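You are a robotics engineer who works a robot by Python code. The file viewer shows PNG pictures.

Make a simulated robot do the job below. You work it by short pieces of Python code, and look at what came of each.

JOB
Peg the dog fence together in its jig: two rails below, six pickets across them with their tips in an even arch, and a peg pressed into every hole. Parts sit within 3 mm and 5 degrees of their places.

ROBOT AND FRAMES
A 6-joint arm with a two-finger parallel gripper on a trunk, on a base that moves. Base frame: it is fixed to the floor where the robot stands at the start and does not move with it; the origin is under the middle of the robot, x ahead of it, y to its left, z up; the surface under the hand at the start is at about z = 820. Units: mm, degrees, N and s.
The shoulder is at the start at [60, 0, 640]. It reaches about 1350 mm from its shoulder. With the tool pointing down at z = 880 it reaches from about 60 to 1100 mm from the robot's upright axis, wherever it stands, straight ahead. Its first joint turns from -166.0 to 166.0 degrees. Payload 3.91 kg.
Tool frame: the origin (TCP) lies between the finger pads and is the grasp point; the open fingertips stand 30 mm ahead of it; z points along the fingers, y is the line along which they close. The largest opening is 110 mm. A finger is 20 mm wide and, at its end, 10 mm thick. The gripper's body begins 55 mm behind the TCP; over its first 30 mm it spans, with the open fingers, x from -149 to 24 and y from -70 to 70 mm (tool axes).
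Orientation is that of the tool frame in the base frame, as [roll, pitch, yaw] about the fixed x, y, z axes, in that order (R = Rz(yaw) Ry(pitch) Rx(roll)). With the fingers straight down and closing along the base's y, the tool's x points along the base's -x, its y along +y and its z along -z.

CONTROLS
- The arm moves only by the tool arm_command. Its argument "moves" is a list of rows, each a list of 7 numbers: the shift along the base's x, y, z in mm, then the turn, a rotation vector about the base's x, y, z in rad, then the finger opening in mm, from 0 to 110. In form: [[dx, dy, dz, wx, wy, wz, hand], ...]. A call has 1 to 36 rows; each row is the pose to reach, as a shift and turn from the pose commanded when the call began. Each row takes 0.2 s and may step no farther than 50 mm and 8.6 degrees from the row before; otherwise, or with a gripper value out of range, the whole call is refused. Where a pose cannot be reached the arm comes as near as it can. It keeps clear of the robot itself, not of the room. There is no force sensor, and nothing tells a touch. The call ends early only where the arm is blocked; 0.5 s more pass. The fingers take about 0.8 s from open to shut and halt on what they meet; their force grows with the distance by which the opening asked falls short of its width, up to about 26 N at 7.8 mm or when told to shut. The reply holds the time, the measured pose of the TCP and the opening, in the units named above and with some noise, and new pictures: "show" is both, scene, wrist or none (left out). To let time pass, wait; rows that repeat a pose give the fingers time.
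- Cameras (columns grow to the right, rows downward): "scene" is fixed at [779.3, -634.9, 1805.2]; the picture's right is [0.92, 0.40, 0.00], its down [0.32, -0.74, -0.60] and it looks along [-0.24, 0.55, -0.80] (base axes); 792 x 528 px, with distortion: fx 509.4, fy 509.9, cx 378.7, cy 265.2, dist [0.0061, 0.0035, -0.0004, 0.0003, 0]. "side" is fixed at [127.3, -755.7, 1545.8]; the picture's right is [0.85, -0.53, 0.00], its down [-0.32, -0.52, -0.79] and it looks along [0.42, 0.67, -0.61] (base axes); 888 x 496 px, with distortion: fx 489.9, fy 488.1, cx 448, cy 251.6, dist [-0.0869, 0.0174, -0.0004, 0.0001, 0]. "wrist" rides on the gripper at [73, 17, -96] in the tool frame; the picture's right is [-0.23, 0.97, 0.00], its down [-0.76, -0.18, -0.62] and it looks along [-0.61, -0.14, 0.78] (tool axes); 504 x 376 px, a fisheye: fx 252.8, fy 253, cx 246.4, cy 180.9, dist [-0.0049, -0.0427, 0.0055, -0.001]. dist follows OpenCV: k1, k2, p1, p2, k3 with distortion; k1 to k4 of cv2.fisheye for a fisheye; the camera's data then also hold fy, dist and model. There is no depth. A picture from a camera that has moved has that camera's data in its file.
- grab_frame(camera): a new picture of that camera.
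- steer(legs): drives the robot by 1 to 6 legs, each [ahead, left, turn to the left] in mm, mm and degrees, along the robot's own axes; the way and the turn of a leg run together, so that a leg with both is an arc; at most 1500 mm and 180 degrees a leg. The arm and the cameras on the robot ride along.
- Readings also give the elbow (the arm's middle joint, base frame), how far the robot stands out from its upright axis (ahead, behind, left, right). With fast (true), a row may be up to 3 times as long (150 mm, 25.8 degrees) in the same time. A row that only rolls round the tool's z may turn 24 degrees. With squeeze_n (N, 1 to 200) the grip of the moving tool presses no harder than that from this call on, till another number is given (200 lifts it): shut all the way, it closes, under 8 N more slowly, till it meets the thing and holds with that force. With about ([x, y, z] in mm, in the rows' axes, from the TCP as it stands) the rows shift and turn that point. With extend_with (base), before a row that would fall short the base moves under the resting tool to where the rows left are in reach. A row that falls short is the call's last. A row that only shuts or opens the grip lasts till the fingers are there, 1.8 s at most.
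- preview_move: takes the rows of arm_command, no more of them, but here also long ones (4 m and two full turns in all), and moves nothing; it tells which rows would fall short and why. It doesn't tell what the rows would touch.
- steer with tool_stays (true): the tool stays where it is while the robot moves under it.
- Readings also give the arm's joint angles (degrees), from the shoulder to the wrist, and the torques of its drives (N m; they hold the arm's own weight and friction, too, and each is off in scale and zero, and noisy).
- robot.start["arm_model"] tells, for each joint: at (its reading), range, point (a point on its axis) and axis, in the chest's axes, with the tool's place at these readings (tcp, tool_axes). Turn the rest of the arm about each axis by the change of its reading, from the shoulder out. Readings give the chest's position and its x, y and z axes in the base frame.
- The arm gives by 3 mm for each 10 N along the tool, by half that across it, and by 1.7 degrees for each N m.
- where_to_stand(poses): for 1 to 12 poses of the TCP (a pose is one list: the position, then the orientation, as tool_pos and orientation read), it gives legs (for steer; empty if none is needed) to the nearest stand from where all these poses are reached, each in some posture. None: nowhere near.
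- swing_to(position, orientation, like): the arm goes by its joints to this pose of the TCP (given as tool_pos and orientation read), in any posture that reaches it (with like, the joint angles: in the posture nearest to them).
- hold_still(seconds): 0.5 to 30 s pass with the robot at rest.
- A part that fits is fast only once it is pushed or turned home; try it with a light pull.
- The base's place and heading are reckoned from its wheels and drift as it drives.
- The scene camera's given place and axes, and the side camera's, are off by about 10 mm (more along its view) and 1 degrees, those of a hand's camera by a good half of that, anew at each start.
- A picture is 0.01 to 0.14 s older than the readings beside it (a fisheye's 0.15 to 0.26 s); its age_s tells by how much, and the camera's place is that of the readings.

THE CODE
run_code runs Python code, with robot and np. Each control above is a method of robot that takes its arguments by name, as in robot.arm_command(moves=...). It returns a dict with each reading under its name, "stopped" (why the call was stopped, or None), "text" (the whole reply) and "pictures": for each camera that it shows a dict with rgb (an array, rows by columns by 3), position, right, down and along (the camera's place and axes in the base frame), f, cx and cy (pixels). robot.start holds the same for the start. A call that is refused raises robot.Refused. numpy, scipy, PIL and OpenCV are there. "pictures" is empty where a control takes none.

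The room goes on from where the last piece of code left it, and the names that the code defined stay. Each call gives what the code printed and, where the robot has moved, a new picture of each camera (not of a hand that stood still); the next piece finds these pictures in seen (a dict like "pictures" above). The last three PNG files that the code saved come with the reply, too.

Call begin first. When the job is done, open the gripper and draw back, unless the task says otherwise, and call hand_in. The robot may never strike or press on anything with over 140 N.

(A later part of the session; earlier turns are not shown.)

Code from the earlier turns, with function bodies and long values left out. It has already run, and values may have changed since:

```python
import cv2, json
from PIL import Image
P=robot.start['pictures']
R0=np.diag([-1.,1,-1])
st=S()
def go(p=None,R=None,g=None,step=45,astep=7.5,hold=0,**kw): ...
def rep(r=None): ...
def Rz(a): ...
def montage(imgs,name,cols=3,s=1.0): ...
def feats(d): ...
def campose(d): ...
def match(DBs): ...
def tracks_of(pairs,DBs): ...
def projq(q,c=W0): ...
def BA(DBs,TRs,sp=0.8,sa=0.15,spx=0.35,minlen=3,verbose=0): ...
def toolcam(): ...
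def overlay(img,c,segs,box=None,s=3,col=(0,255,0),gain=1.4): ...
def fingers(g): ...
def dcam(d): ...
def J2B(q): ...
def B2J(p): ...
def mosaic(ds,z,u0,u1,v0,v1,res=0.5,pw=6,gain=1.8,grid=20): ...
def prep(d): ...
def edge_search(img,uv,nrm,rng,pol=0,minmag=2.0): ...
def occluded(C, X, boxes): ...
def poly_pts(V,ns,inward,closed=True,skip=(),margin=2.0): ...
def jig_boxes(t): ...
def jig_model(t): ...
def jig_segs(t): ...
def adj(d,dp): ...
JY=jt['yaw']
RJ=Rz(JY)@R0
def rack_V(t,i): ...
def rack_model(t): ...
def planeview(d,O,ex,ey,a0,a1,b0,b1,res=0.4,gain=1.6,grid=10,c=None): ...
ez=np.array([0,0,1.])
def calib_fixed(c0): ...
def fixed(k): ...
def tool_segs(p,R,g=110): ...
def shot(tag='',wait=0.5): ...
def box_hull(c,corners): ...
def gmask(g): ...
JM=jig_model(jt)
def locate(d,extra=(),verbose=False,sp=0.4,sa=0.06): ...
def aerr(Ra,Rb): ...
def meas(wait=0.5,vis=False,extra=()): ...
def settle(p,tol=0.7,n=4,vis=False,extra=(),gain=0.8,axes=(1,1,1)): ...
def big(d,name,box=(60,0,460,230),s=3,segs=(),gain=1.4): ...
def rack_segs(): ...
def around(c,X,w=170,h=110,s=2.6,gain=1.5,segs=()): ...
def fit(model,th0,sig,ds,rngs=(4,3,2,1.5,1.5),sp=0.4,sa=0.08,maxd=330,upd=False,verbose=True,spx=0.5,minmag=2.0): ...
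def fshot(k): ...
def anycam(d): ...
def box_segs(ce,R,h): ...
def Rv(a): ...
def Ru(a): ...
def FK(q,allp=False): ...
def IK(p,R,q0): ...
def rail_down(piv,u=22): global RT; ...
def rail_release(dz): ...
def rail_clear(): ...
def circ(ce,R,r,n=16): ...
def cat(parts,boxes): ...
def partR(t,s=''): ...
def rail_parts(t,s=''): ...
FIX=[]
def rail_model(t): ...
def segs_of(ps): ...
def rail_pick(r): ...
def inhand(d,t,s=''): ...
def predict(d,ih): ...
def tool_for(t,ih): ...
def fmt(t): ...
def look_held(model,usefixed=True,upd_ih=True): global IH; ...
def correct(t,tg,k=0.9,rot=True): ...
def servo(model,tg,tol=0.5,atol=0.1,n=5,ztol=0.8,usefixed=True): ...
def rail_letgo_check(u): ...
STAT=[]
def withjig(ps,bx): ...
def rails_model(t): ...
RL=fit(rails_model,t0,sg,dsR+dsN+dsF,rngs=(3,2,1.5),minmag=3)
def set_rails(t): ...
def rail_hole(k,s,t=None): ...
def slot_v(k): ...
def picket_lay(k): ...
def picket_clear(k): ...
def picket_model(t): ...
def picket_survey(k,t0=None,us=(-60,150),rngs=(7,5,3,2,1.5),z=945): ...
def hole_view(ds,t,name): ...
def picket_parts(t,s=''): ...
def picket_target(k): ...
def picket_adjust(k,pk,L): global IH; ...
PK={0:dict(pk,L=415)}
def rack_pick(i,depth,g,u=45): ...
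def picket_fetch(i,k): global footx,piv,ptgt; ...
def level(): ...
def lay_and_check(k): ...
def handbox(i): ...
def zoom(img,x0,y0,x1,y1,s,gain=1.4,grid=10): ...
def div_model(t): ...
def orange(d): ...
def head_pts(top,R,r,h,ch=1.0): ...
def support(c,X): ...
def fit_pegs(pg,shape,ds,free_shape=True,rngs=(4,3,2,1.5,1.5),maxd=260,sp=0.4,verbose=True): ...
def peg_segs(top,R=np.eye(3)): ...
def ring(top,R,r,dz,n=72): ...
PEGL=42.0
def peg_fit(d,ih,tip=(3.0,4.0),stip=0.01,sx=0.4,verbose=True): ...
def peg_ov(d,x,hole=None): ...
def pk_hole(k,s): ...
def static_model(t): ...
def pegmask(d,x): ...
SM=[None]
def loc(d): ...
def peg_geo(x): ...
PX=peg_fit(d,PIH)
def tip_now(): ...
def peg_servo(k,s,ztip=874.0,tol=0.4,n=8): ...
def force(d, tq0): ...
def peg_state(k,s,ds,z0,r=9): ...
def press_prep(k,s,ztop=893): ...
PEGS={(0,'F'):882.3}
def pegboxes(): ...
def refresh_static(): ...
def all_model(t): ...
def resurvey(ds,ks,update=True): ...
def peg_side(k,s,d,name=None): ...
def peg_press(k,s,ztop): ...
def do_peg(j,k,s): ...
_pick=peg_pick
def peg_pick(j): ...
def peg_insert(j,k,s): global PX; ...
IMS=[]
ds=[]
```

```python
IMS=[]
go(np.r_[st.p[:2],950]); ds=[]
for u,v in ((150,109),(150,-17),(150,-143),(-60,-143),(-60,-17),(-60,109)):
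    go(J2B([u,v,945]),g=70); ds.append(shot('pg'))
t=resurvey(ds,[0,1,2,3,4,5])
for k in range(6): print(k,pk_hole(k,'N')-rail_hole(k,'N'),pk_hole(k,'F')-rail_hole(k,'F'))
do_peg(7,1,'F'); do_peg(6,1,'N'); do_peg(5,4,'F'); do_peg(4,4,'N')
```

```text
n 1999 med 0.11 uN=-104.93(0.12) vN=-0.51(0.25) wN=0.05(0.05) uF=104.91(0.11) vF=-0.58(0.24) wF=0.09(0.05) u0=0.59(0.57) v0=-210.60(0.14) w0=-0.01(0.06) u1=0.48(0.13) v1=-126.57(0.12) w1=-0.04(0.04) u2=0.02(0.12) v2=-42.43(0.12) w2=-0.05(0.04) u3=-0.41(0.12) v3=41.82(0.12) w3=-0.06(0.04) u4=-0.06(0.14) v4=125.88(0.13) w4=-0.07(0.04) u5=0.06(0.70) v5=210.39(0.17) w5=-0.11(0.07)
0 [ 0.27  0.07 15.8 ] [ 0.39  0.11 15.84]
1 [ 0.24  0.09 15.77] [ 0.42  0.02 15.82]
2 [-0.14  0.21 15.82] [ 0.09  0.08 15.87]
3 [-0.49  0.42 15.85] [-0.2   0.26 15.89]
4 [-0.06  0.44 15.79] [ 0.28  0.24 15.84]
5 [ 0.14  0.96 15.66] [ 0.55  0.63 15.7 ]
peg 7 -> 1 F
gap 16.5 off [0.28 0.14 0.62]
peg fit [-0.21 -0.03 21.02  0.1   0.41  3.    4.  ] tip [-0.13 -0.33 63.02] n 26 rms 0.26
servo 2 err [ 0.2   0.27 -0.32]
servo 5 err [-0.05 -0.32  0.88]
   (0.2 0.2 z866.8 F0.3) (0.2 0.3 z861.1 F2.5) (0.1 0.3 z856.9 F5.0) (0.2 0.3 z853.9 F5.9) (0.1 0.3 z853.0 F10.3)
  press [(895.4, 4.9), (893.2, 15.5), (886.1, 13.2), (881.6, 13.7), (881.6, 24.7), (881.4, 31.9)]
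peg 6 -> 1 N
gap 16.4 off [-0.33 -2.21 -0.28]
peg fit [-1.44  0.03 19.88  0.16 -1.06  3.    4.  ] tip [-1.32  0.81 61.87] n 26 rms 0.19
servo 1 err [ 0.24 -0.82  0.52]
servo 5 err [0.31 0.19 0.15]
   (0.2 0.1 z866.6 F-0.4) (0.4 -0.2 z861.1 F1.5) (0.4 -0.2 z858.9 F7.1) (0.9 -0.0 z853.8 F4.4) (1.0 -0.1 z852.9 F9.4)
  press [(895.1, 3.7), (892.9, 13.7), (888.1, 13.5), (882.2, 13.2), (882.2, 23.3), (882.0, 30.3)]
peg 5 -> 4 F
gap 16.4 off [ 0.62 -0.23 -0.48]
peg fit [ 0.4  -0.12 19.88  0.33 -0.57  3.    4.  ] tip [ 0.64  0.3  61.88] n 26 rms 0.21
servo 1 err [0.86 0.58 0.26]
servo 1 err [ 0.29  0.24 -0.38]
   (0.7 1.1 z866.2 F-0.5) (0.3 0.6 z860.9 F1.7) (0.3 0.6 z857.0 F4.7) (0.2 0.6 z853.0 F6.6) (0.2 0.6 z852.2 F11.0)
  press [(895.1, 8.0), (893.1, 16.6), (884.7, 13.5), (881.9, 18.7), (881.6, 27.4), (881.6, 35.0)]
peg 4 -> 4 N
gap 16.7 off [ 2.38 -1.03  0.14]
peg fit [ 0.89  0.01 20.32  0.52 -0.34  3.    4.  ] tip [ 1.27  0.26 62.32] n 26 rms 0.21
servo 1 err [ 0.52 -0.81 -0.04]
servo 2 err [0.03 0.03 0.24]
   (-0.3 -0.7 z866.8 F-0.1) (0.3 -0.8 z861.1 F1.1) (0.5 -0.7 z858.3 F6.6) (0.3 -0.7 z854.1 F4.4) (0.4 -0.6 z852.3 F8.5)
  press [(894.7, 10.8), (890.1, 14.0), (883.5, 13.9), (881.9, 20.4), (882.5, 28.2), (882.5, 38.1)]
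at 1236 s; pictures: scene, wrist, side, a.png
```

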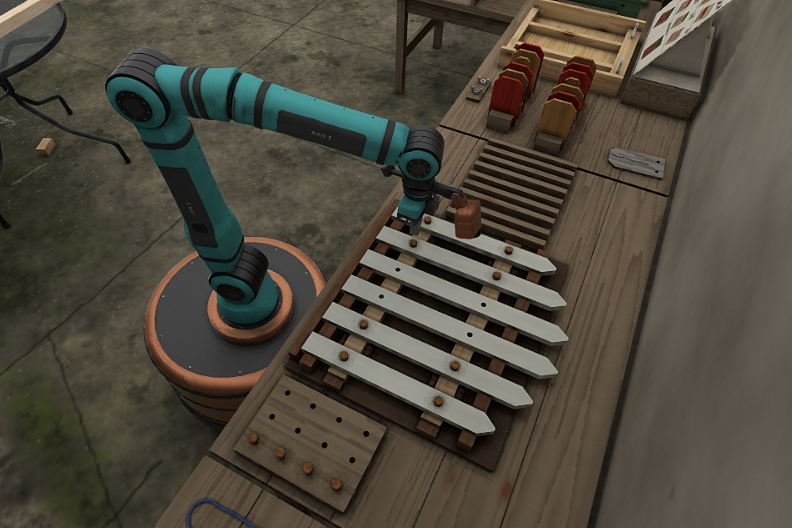

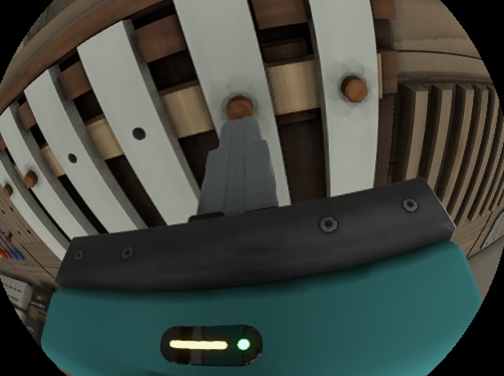

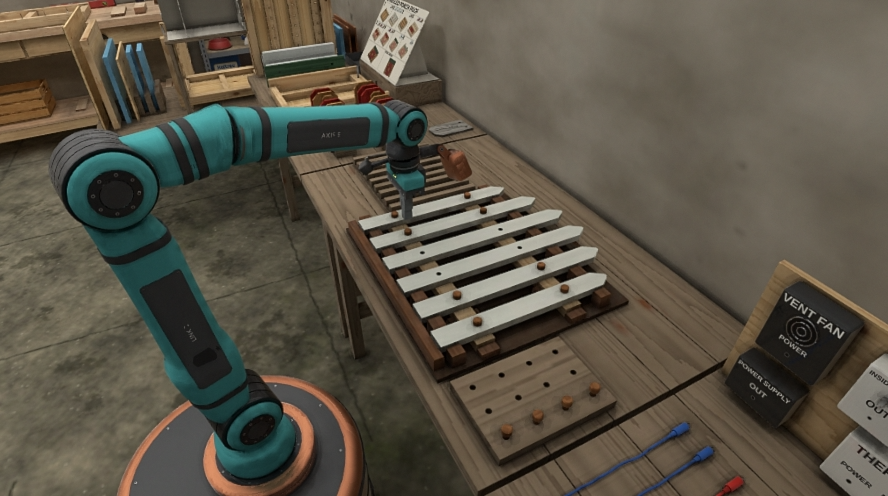

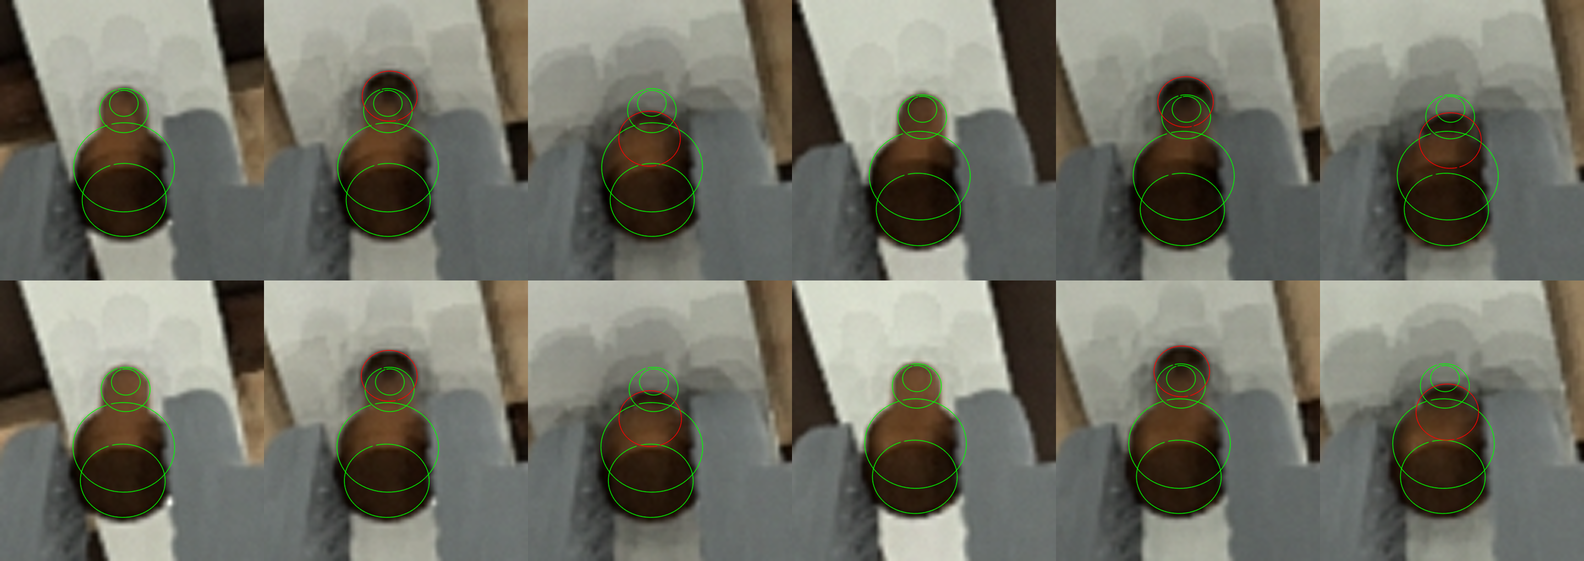

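```python
IMS=[]
go(np.r_[st.p[:2],950]); ds=[]
for u,v in ((-60,-17),(150,-17)):
    go(J2B([u,v,945]),g=70); ds.append(shot('pg'))
t=resurvey(ds,[2,3])
for k in (2,3): print(k,pk_hole(k,'N')-rail_hole(k,'N'),pk_hole(k,'F')-rail_hole(k,'F'))
do_peg(11,2,'F'); do_peg(10,2,'N'); do_peg(9,3,'F'); do_peg(8,3,'N')
```

```text
n 617 med 0.11 uN=-104.78(0.20) vN=-0.51(0.50) wN=0.05(0.07) uF=105.07(0.18) vF=-0.58(0.50) wF=0.09(0.07) u2=0.19(0.19) v2=-42.53(0.11) w2=-0.02(0.05) u3=-0.23(0.19) v3=41.65(0.12) w3=-0.05(0.05)
2 [-0.12  0.05 15.82] [ 0.1   0.04 15.87]
3 [-0.47  0.21 15.85] [-0.19  0.12 15.89]
peg 11 -> 2 F
gap 16.9 off [-0.47  0.69  0.2 ]
peg fit [-0.85 -0.24 20.61  0.37  0.6   3.    4.  ] tip [-0.58 -0.68 62.61] n 26 rms 0.18
servo 2 err [ 0.29 -0.05  0.59]
servo 2 err [0.3  0.17 0.25]
   (-0.3 -0.1 z867.1 F0.1) (0.4 -0.0 z861.0 F0.9) (-0.4 -0.1 z858.9 F6.2) (0.1 -0.2 z853.9 F4.5) (0.1 -0.2 z852.5 F8.2)
  press [(894.9, 6.4), (893.7, 13.9), (887.2, 13.1), (881.9, 13.7), (881.6, 24.3), (881.6, 29.2)]
peg 10 -> 2 N
gap 16.9 off [-0.07 -0.13 -0.01]
peg fit [-1.36 -0.12 20.23  0.26 -0.05  3.    4.  ] tip [-1.17 -0.09 62.23] n 26 rms 0.18
servo 1 err [ 0.49  0.06 -1.01]
servo 6 err [-0.17 -0.35  0.54]
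   (0.0 -0.7 z866.8 F-0.3) (0.8 -0.4 z860.9 F0.5) (0.9 -0.4 z858.5 F6.0) (1.3 -0.3 z853.7 F4.5) (1.3 -0.3 z852.5 F7.3)
  press [(895.4, 4.6), (893.4, 15.9), (885.8, 12.4), (882.1, 13.8), (882.4, 24.8), (882.4, 32.5)]
peg 9 -> 3 F
gap 16.9 off [-0.13  0.92 -0.3 ]
peg fit [-0.68 -0.31 20.09  0.57  1.15  3.    4.  ] tip [-0.26 -1.16 62.08] n 26 rms 0.18
servo 1 err [0.16 0.34 0.52]
servo 10 err [-0.02 -0.03  0.09]
   (0.6 0.2 z867.6 F-0.2) (1.7 -0.2 z861.4 F-0.0) (1.6 -0.4 z859.0 F5.2) (1.4 -0.6 z855.3 F4.5) (1.5 -0.5 z852.9 F7.2)
  press [(894.5, 7.3), (892.8, 15.2), (886.4, 13.7), (882.5, 15.2), (882.4, 23.7), (882.5, 28.8), (882.4, 33.6)]
peg 8 -> 3 N
gap 16.7 off [ 0.12 -0.22 -0.11]
peg fit [-0.15 -0.27 20.23  0.62 -0.43  3.    4.  ] tip [ 0.3   0.04 62.23] n 26 rms 0.21
servo 1 err [-0.5   0.54  0.32]
servo 4 err [ 0.06  0.24 -0.34]
   (-0.2 -0.0 z868.1 F0.3) (-0.1 0.1 z861.5 F0.8) (-0.0 -0.0 z858.4 F6.4) (0.1 -0.0 z853.6 F4.5) (0.1 -0.0 z852.1 F8.9)
  press [(894.2, 7.9), (892.8, 16.5), (884.6, 13.3), (882.2, 19.5), (882.1, 28.1), (882.1, 35.2)]
at 1453 s; pictures: scene, wrist, side, a.png
```

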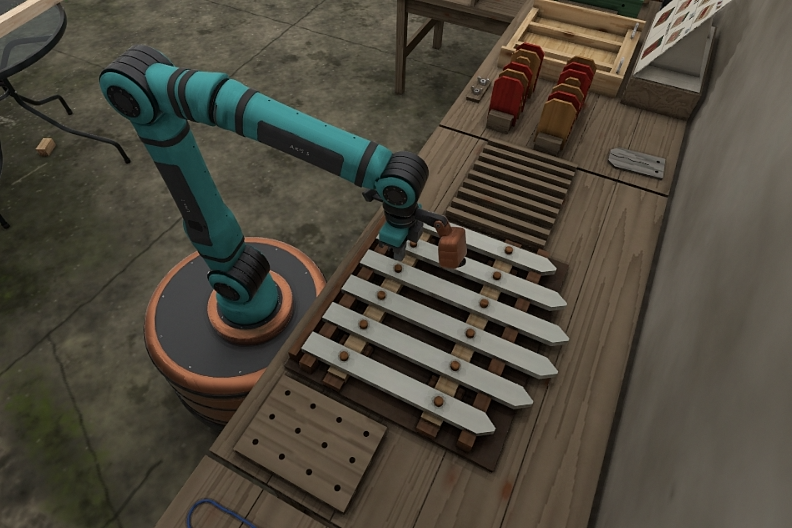

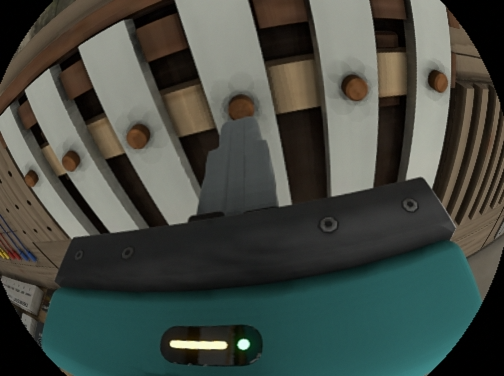

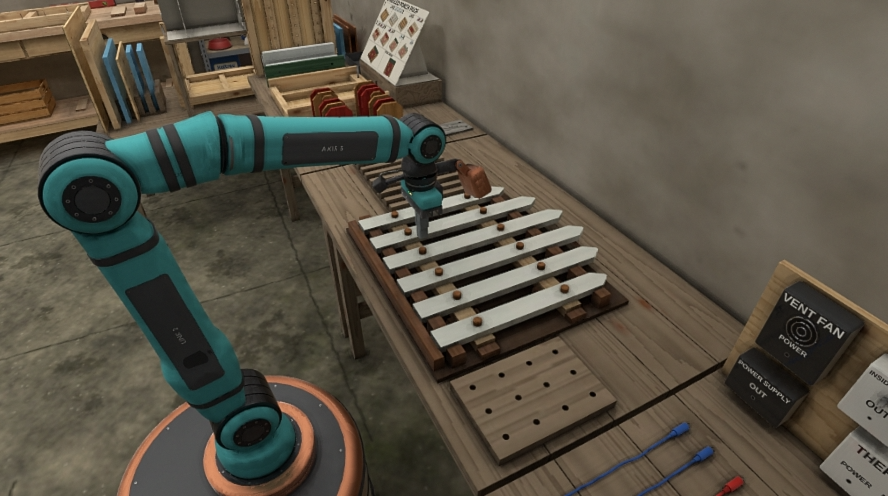

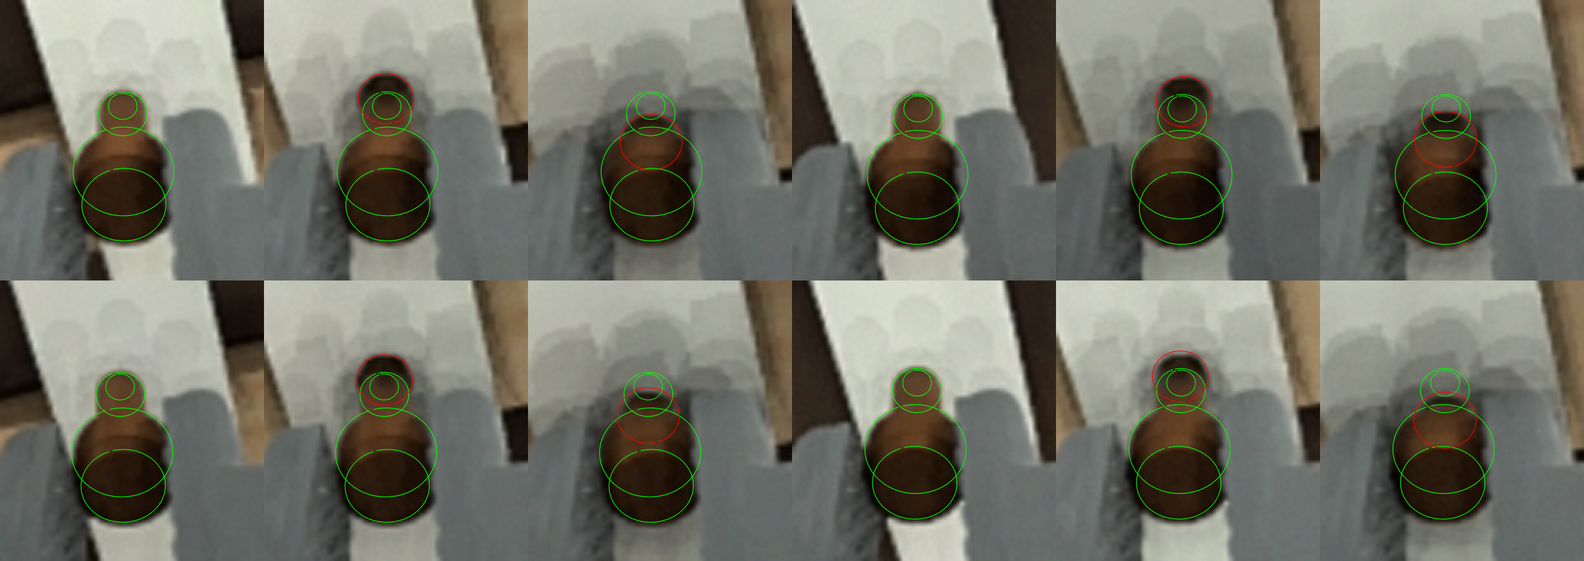

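```python
def pull(k,s):
    h=rail_hole(k,s); pg=J2B([h[0],h[1],904.5])
    go(np.r_[st.p[:2],max(940,st.p[2])]); go(pg+[0,0,35],g=32); go(pg+[0,0,15],step=10); settle(pg+[0,0,15],tol=0.9); go(st.p-[0,0,15],step=5); settle(pg,tol=0.6)
    go(g=0,hold=2); d=loc(meas()); tq0=np.array(d['tq']); z0=d['pt'][2]; c0=st.p.copy(); out=[]
    for dz in (1.2,2.4):
        go(c0+[0,0,dz]); d=loc(meas()); F=np.mean(force(d,tq0)); out.append('cmd+%.1f moved %.2f F %.1f'%(dz,d['pt'][2]-z0,F))
        if F<-3.5: break
    print(k,s,out); go(c0); go(g=22,hold=1); go(g=32,hold=1); go(st.p+[0,0,35],step=8)
pull(3,'N'); pull(2,'F')
fin=[]
for u,v in [(-160,-168),(-160,0),(-160,168),(40,168),(40,0),(40,-168),(215,-168),(215,0),(215,168)]:
    go(J2B([u,v,945]),g=100); fin.append(shot('fin'))
t=resurvey(fin,range(6))
for k in range(6): print(k,'off nominal: u %.2f v %.2f yaw %.2f  tip u %.1f'%(PK[k]['u'],PK[k]['v']-slot_v(k),PK[k]['w'],PK[k]['u']-195+PK[k]['L']))
print(fmt(RL))
ims=[]
for s,dd in (('N',fin[:3]),('F',fin[5:2:-1])):
    for k in range(6):
        d=dd[k//2]; cc=dcam(d); O=J2B([*rail_hole(k,s)[:2],0]); dv=O-cc['position']; dv[2]=0; dv/=np.linalg.norm(dv)
        ims.append(planeview(None,O,np.cross(dv,ez),ez,-18,18,855,898,res=0.13,gain=1.4,grid=5,c=cc))
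montage(ims,'a.png',cols=6)
Image.fromarray(mosaic(fin,870.6,-240,320,-280,280,0.5,gain=1.15,pw=8,grid=40)).save('b.png')
```

```text
3 N ['cmd+1.2 moved 0.01 F -3.3', 'cmd+2.4 moved 0.01 F -3.3']
2 F ['cmd+1.2 moved 0.00 F -4.8']
n 2302 med 0.13 uN=-104.78(0.15) vN=-0.71(0.35) wN=0.07(0.06) uF=105.17(0.18) vF=-0.84(0.25) wF=0.04(0.06) u0=0.62(0.20) v0=-210.79(0.12) w0=0.01(0.05) u1=0.45(0.16) v1=-126.76(0.10) w1=-0.03(0.03) u2=0.02(0.16) v2=-42.65(0.10) w2=-0.04(0.03) u3=0.56(0.15) v3=41.53(0.10) w3=-0.03(0.03) u4=-0.18(0.16) v4=125.88(0.10) w4=0.03(0.03) u5=0.29(0.17) v5=210.04(0.12) w5=-0.03(0.04)
0 off nominal: u 0.62 v -0.54 yaw 0.01  tip u 220.6
1 off nominal: u 0.45 v -0.61 yaw -0.03  tip u 267.4
2 off nominal: u 0.02 v -0.60 yaw -0.04  tip u 293.0
3 off nominal: u 0.56 v -0.52 yaw -0.03  tip u 293.6
4 off nominal: u -0.18 v -0.27 yaw 0.03  tip u 266.8
5 off nominal: u 0.29 v -0.21 yaw -0.03  tip u 220.3
uN=-104.78 vN=-0.71 zN=854.79 wN=0.07 uF=105.17 vF=-0.84 zF=854.75 wF=0.04 W=40.31 hr=5.28 hp=84.06
at 1500 s; pictures: scene, wrist, side, a.png, b.png
```

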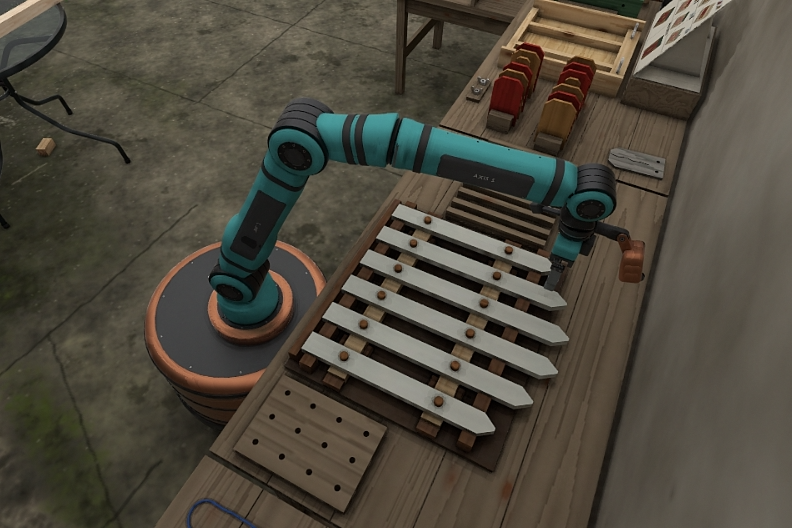

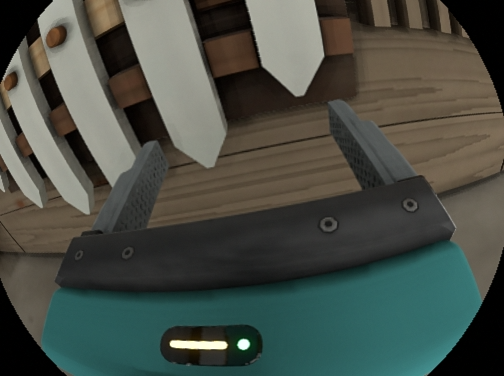

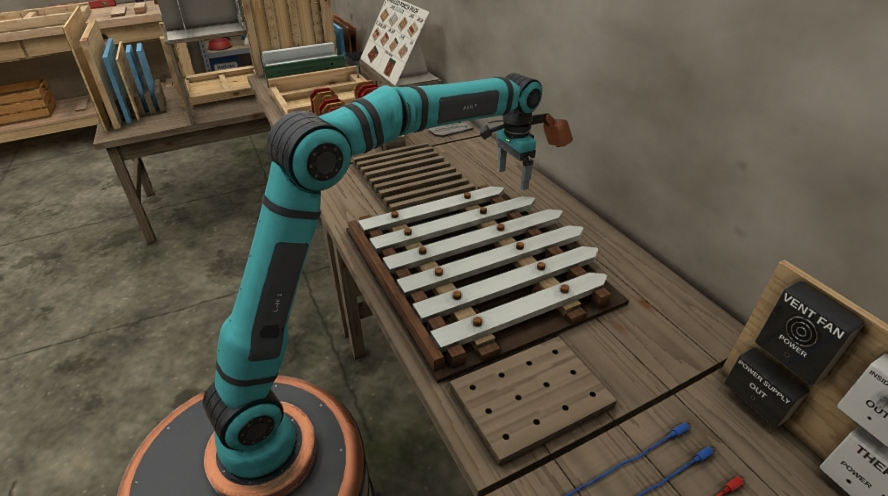

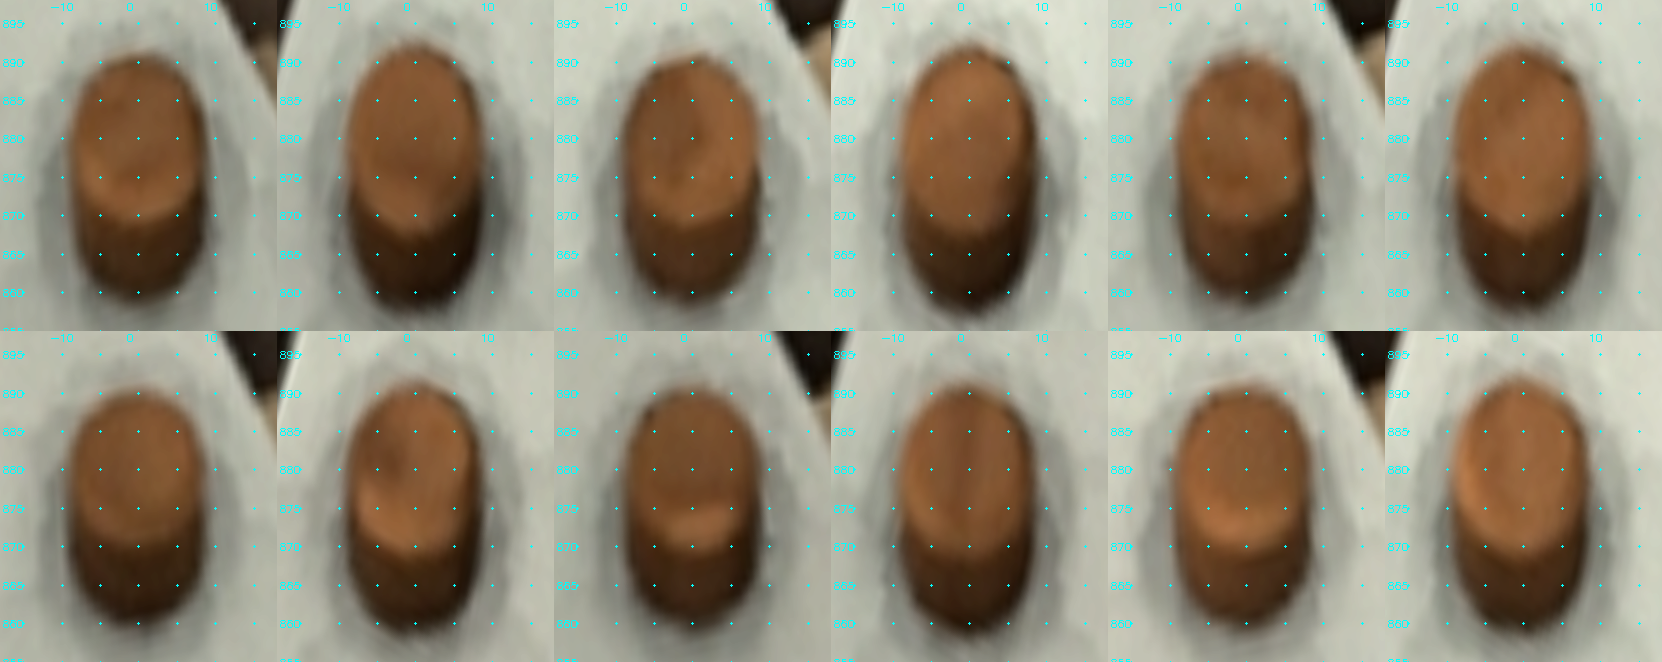

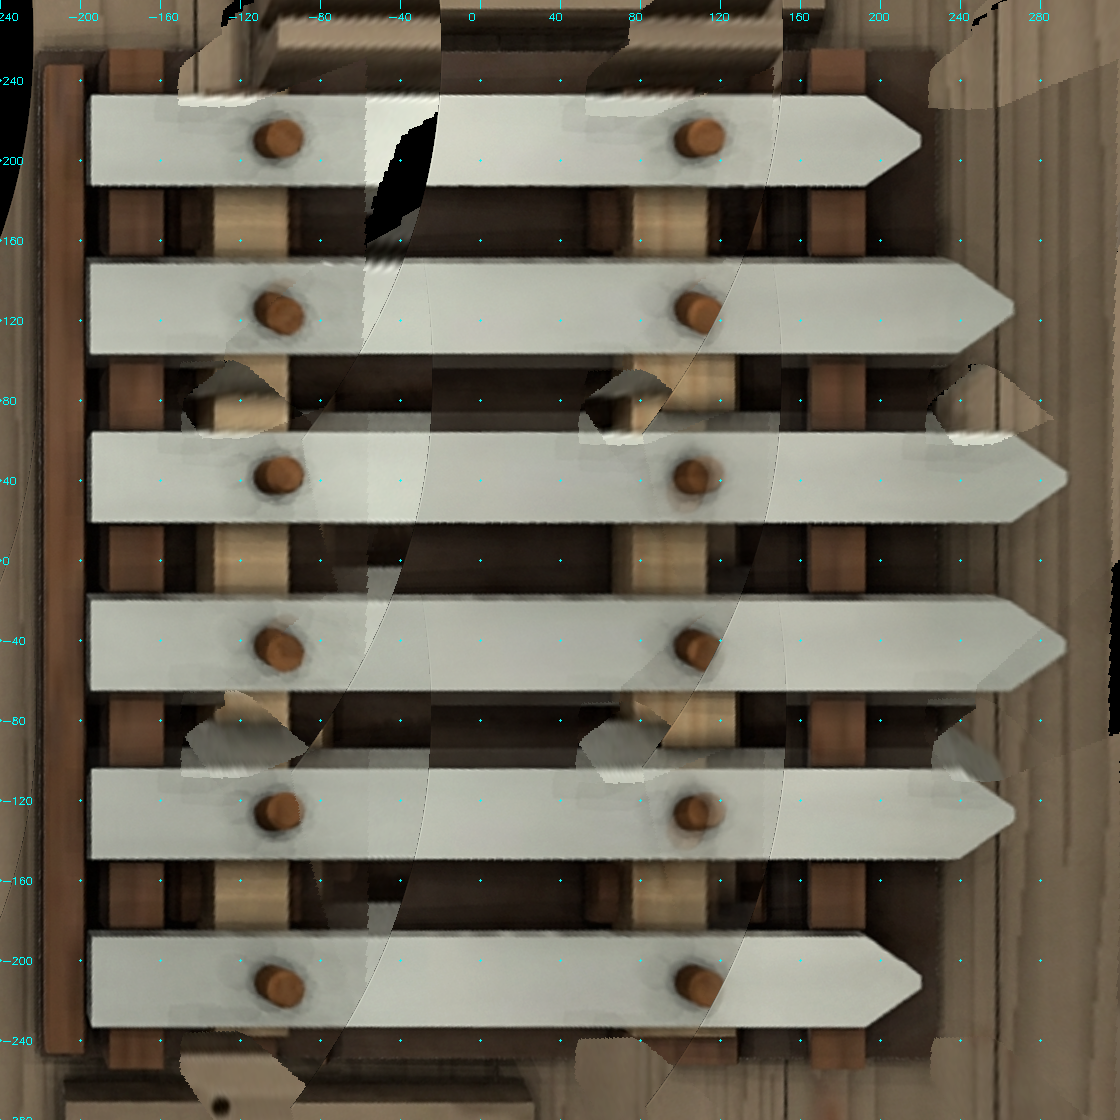

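```python
go(J2B([150,168,1060]),g=110); go([440,399,1143],R0); robot.hold_still(seconds=2); rep()
ims=[]
for k in ('scene','side'):
    a=fixed(k)['rgb'].astype(float); b=P[k]['rgb'].astype(float); a2=a*b.mean()/a.mean()
    df=np.clip(np.abs(cv2.GaussianBlur(a2-b,(0,0),1)).max(2)*5,0,255).astype(np.uint8)
    ims.append(cv2.resize(np.dstack([df]*3),(840,520)))
montage(ims,'a.png',cols=2)
```

```text
t 1503.6 pos [441.5, 402.2, 1146.8] err [1.5 3.2 3.8] aerr [-0.1 -0.4 -0.2] gap 110.0 q [-46.7, -2.9, 0.0, 85.3, -0.5, 97.3, 46.8] tq [-2.1, -24.77, -0.15, -20.27, 0.08, -0.38, 0.32]
at 1506 s; pictures: scene, wrist, side, a.png
```

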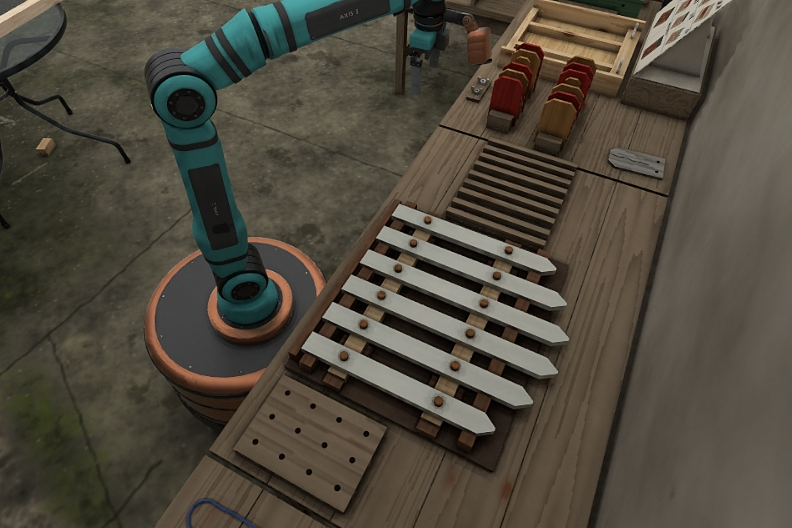

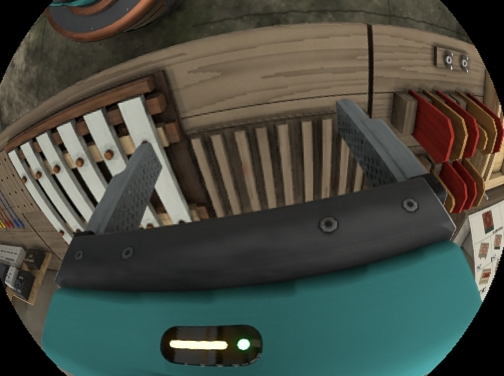

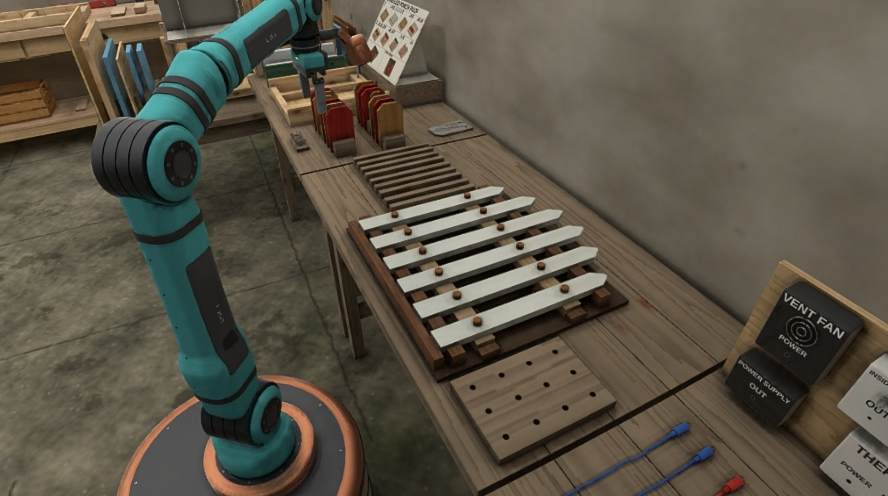

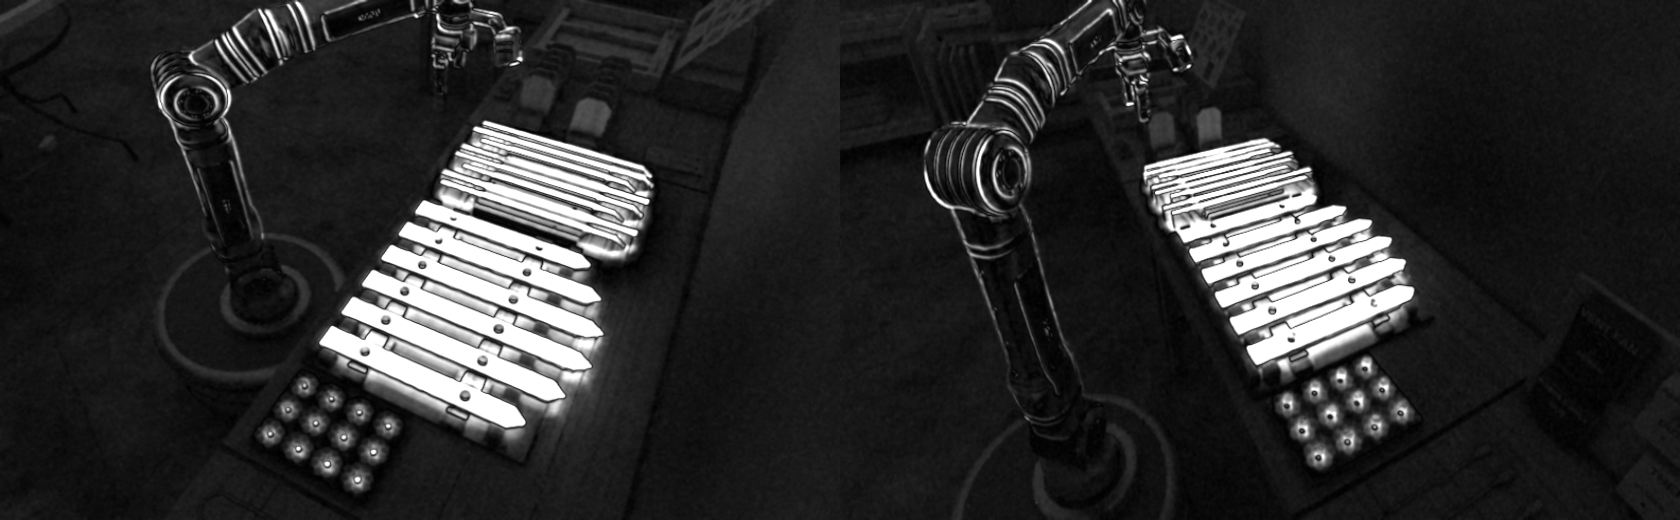

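Request:
hand_in()

```text
Handed in.
```

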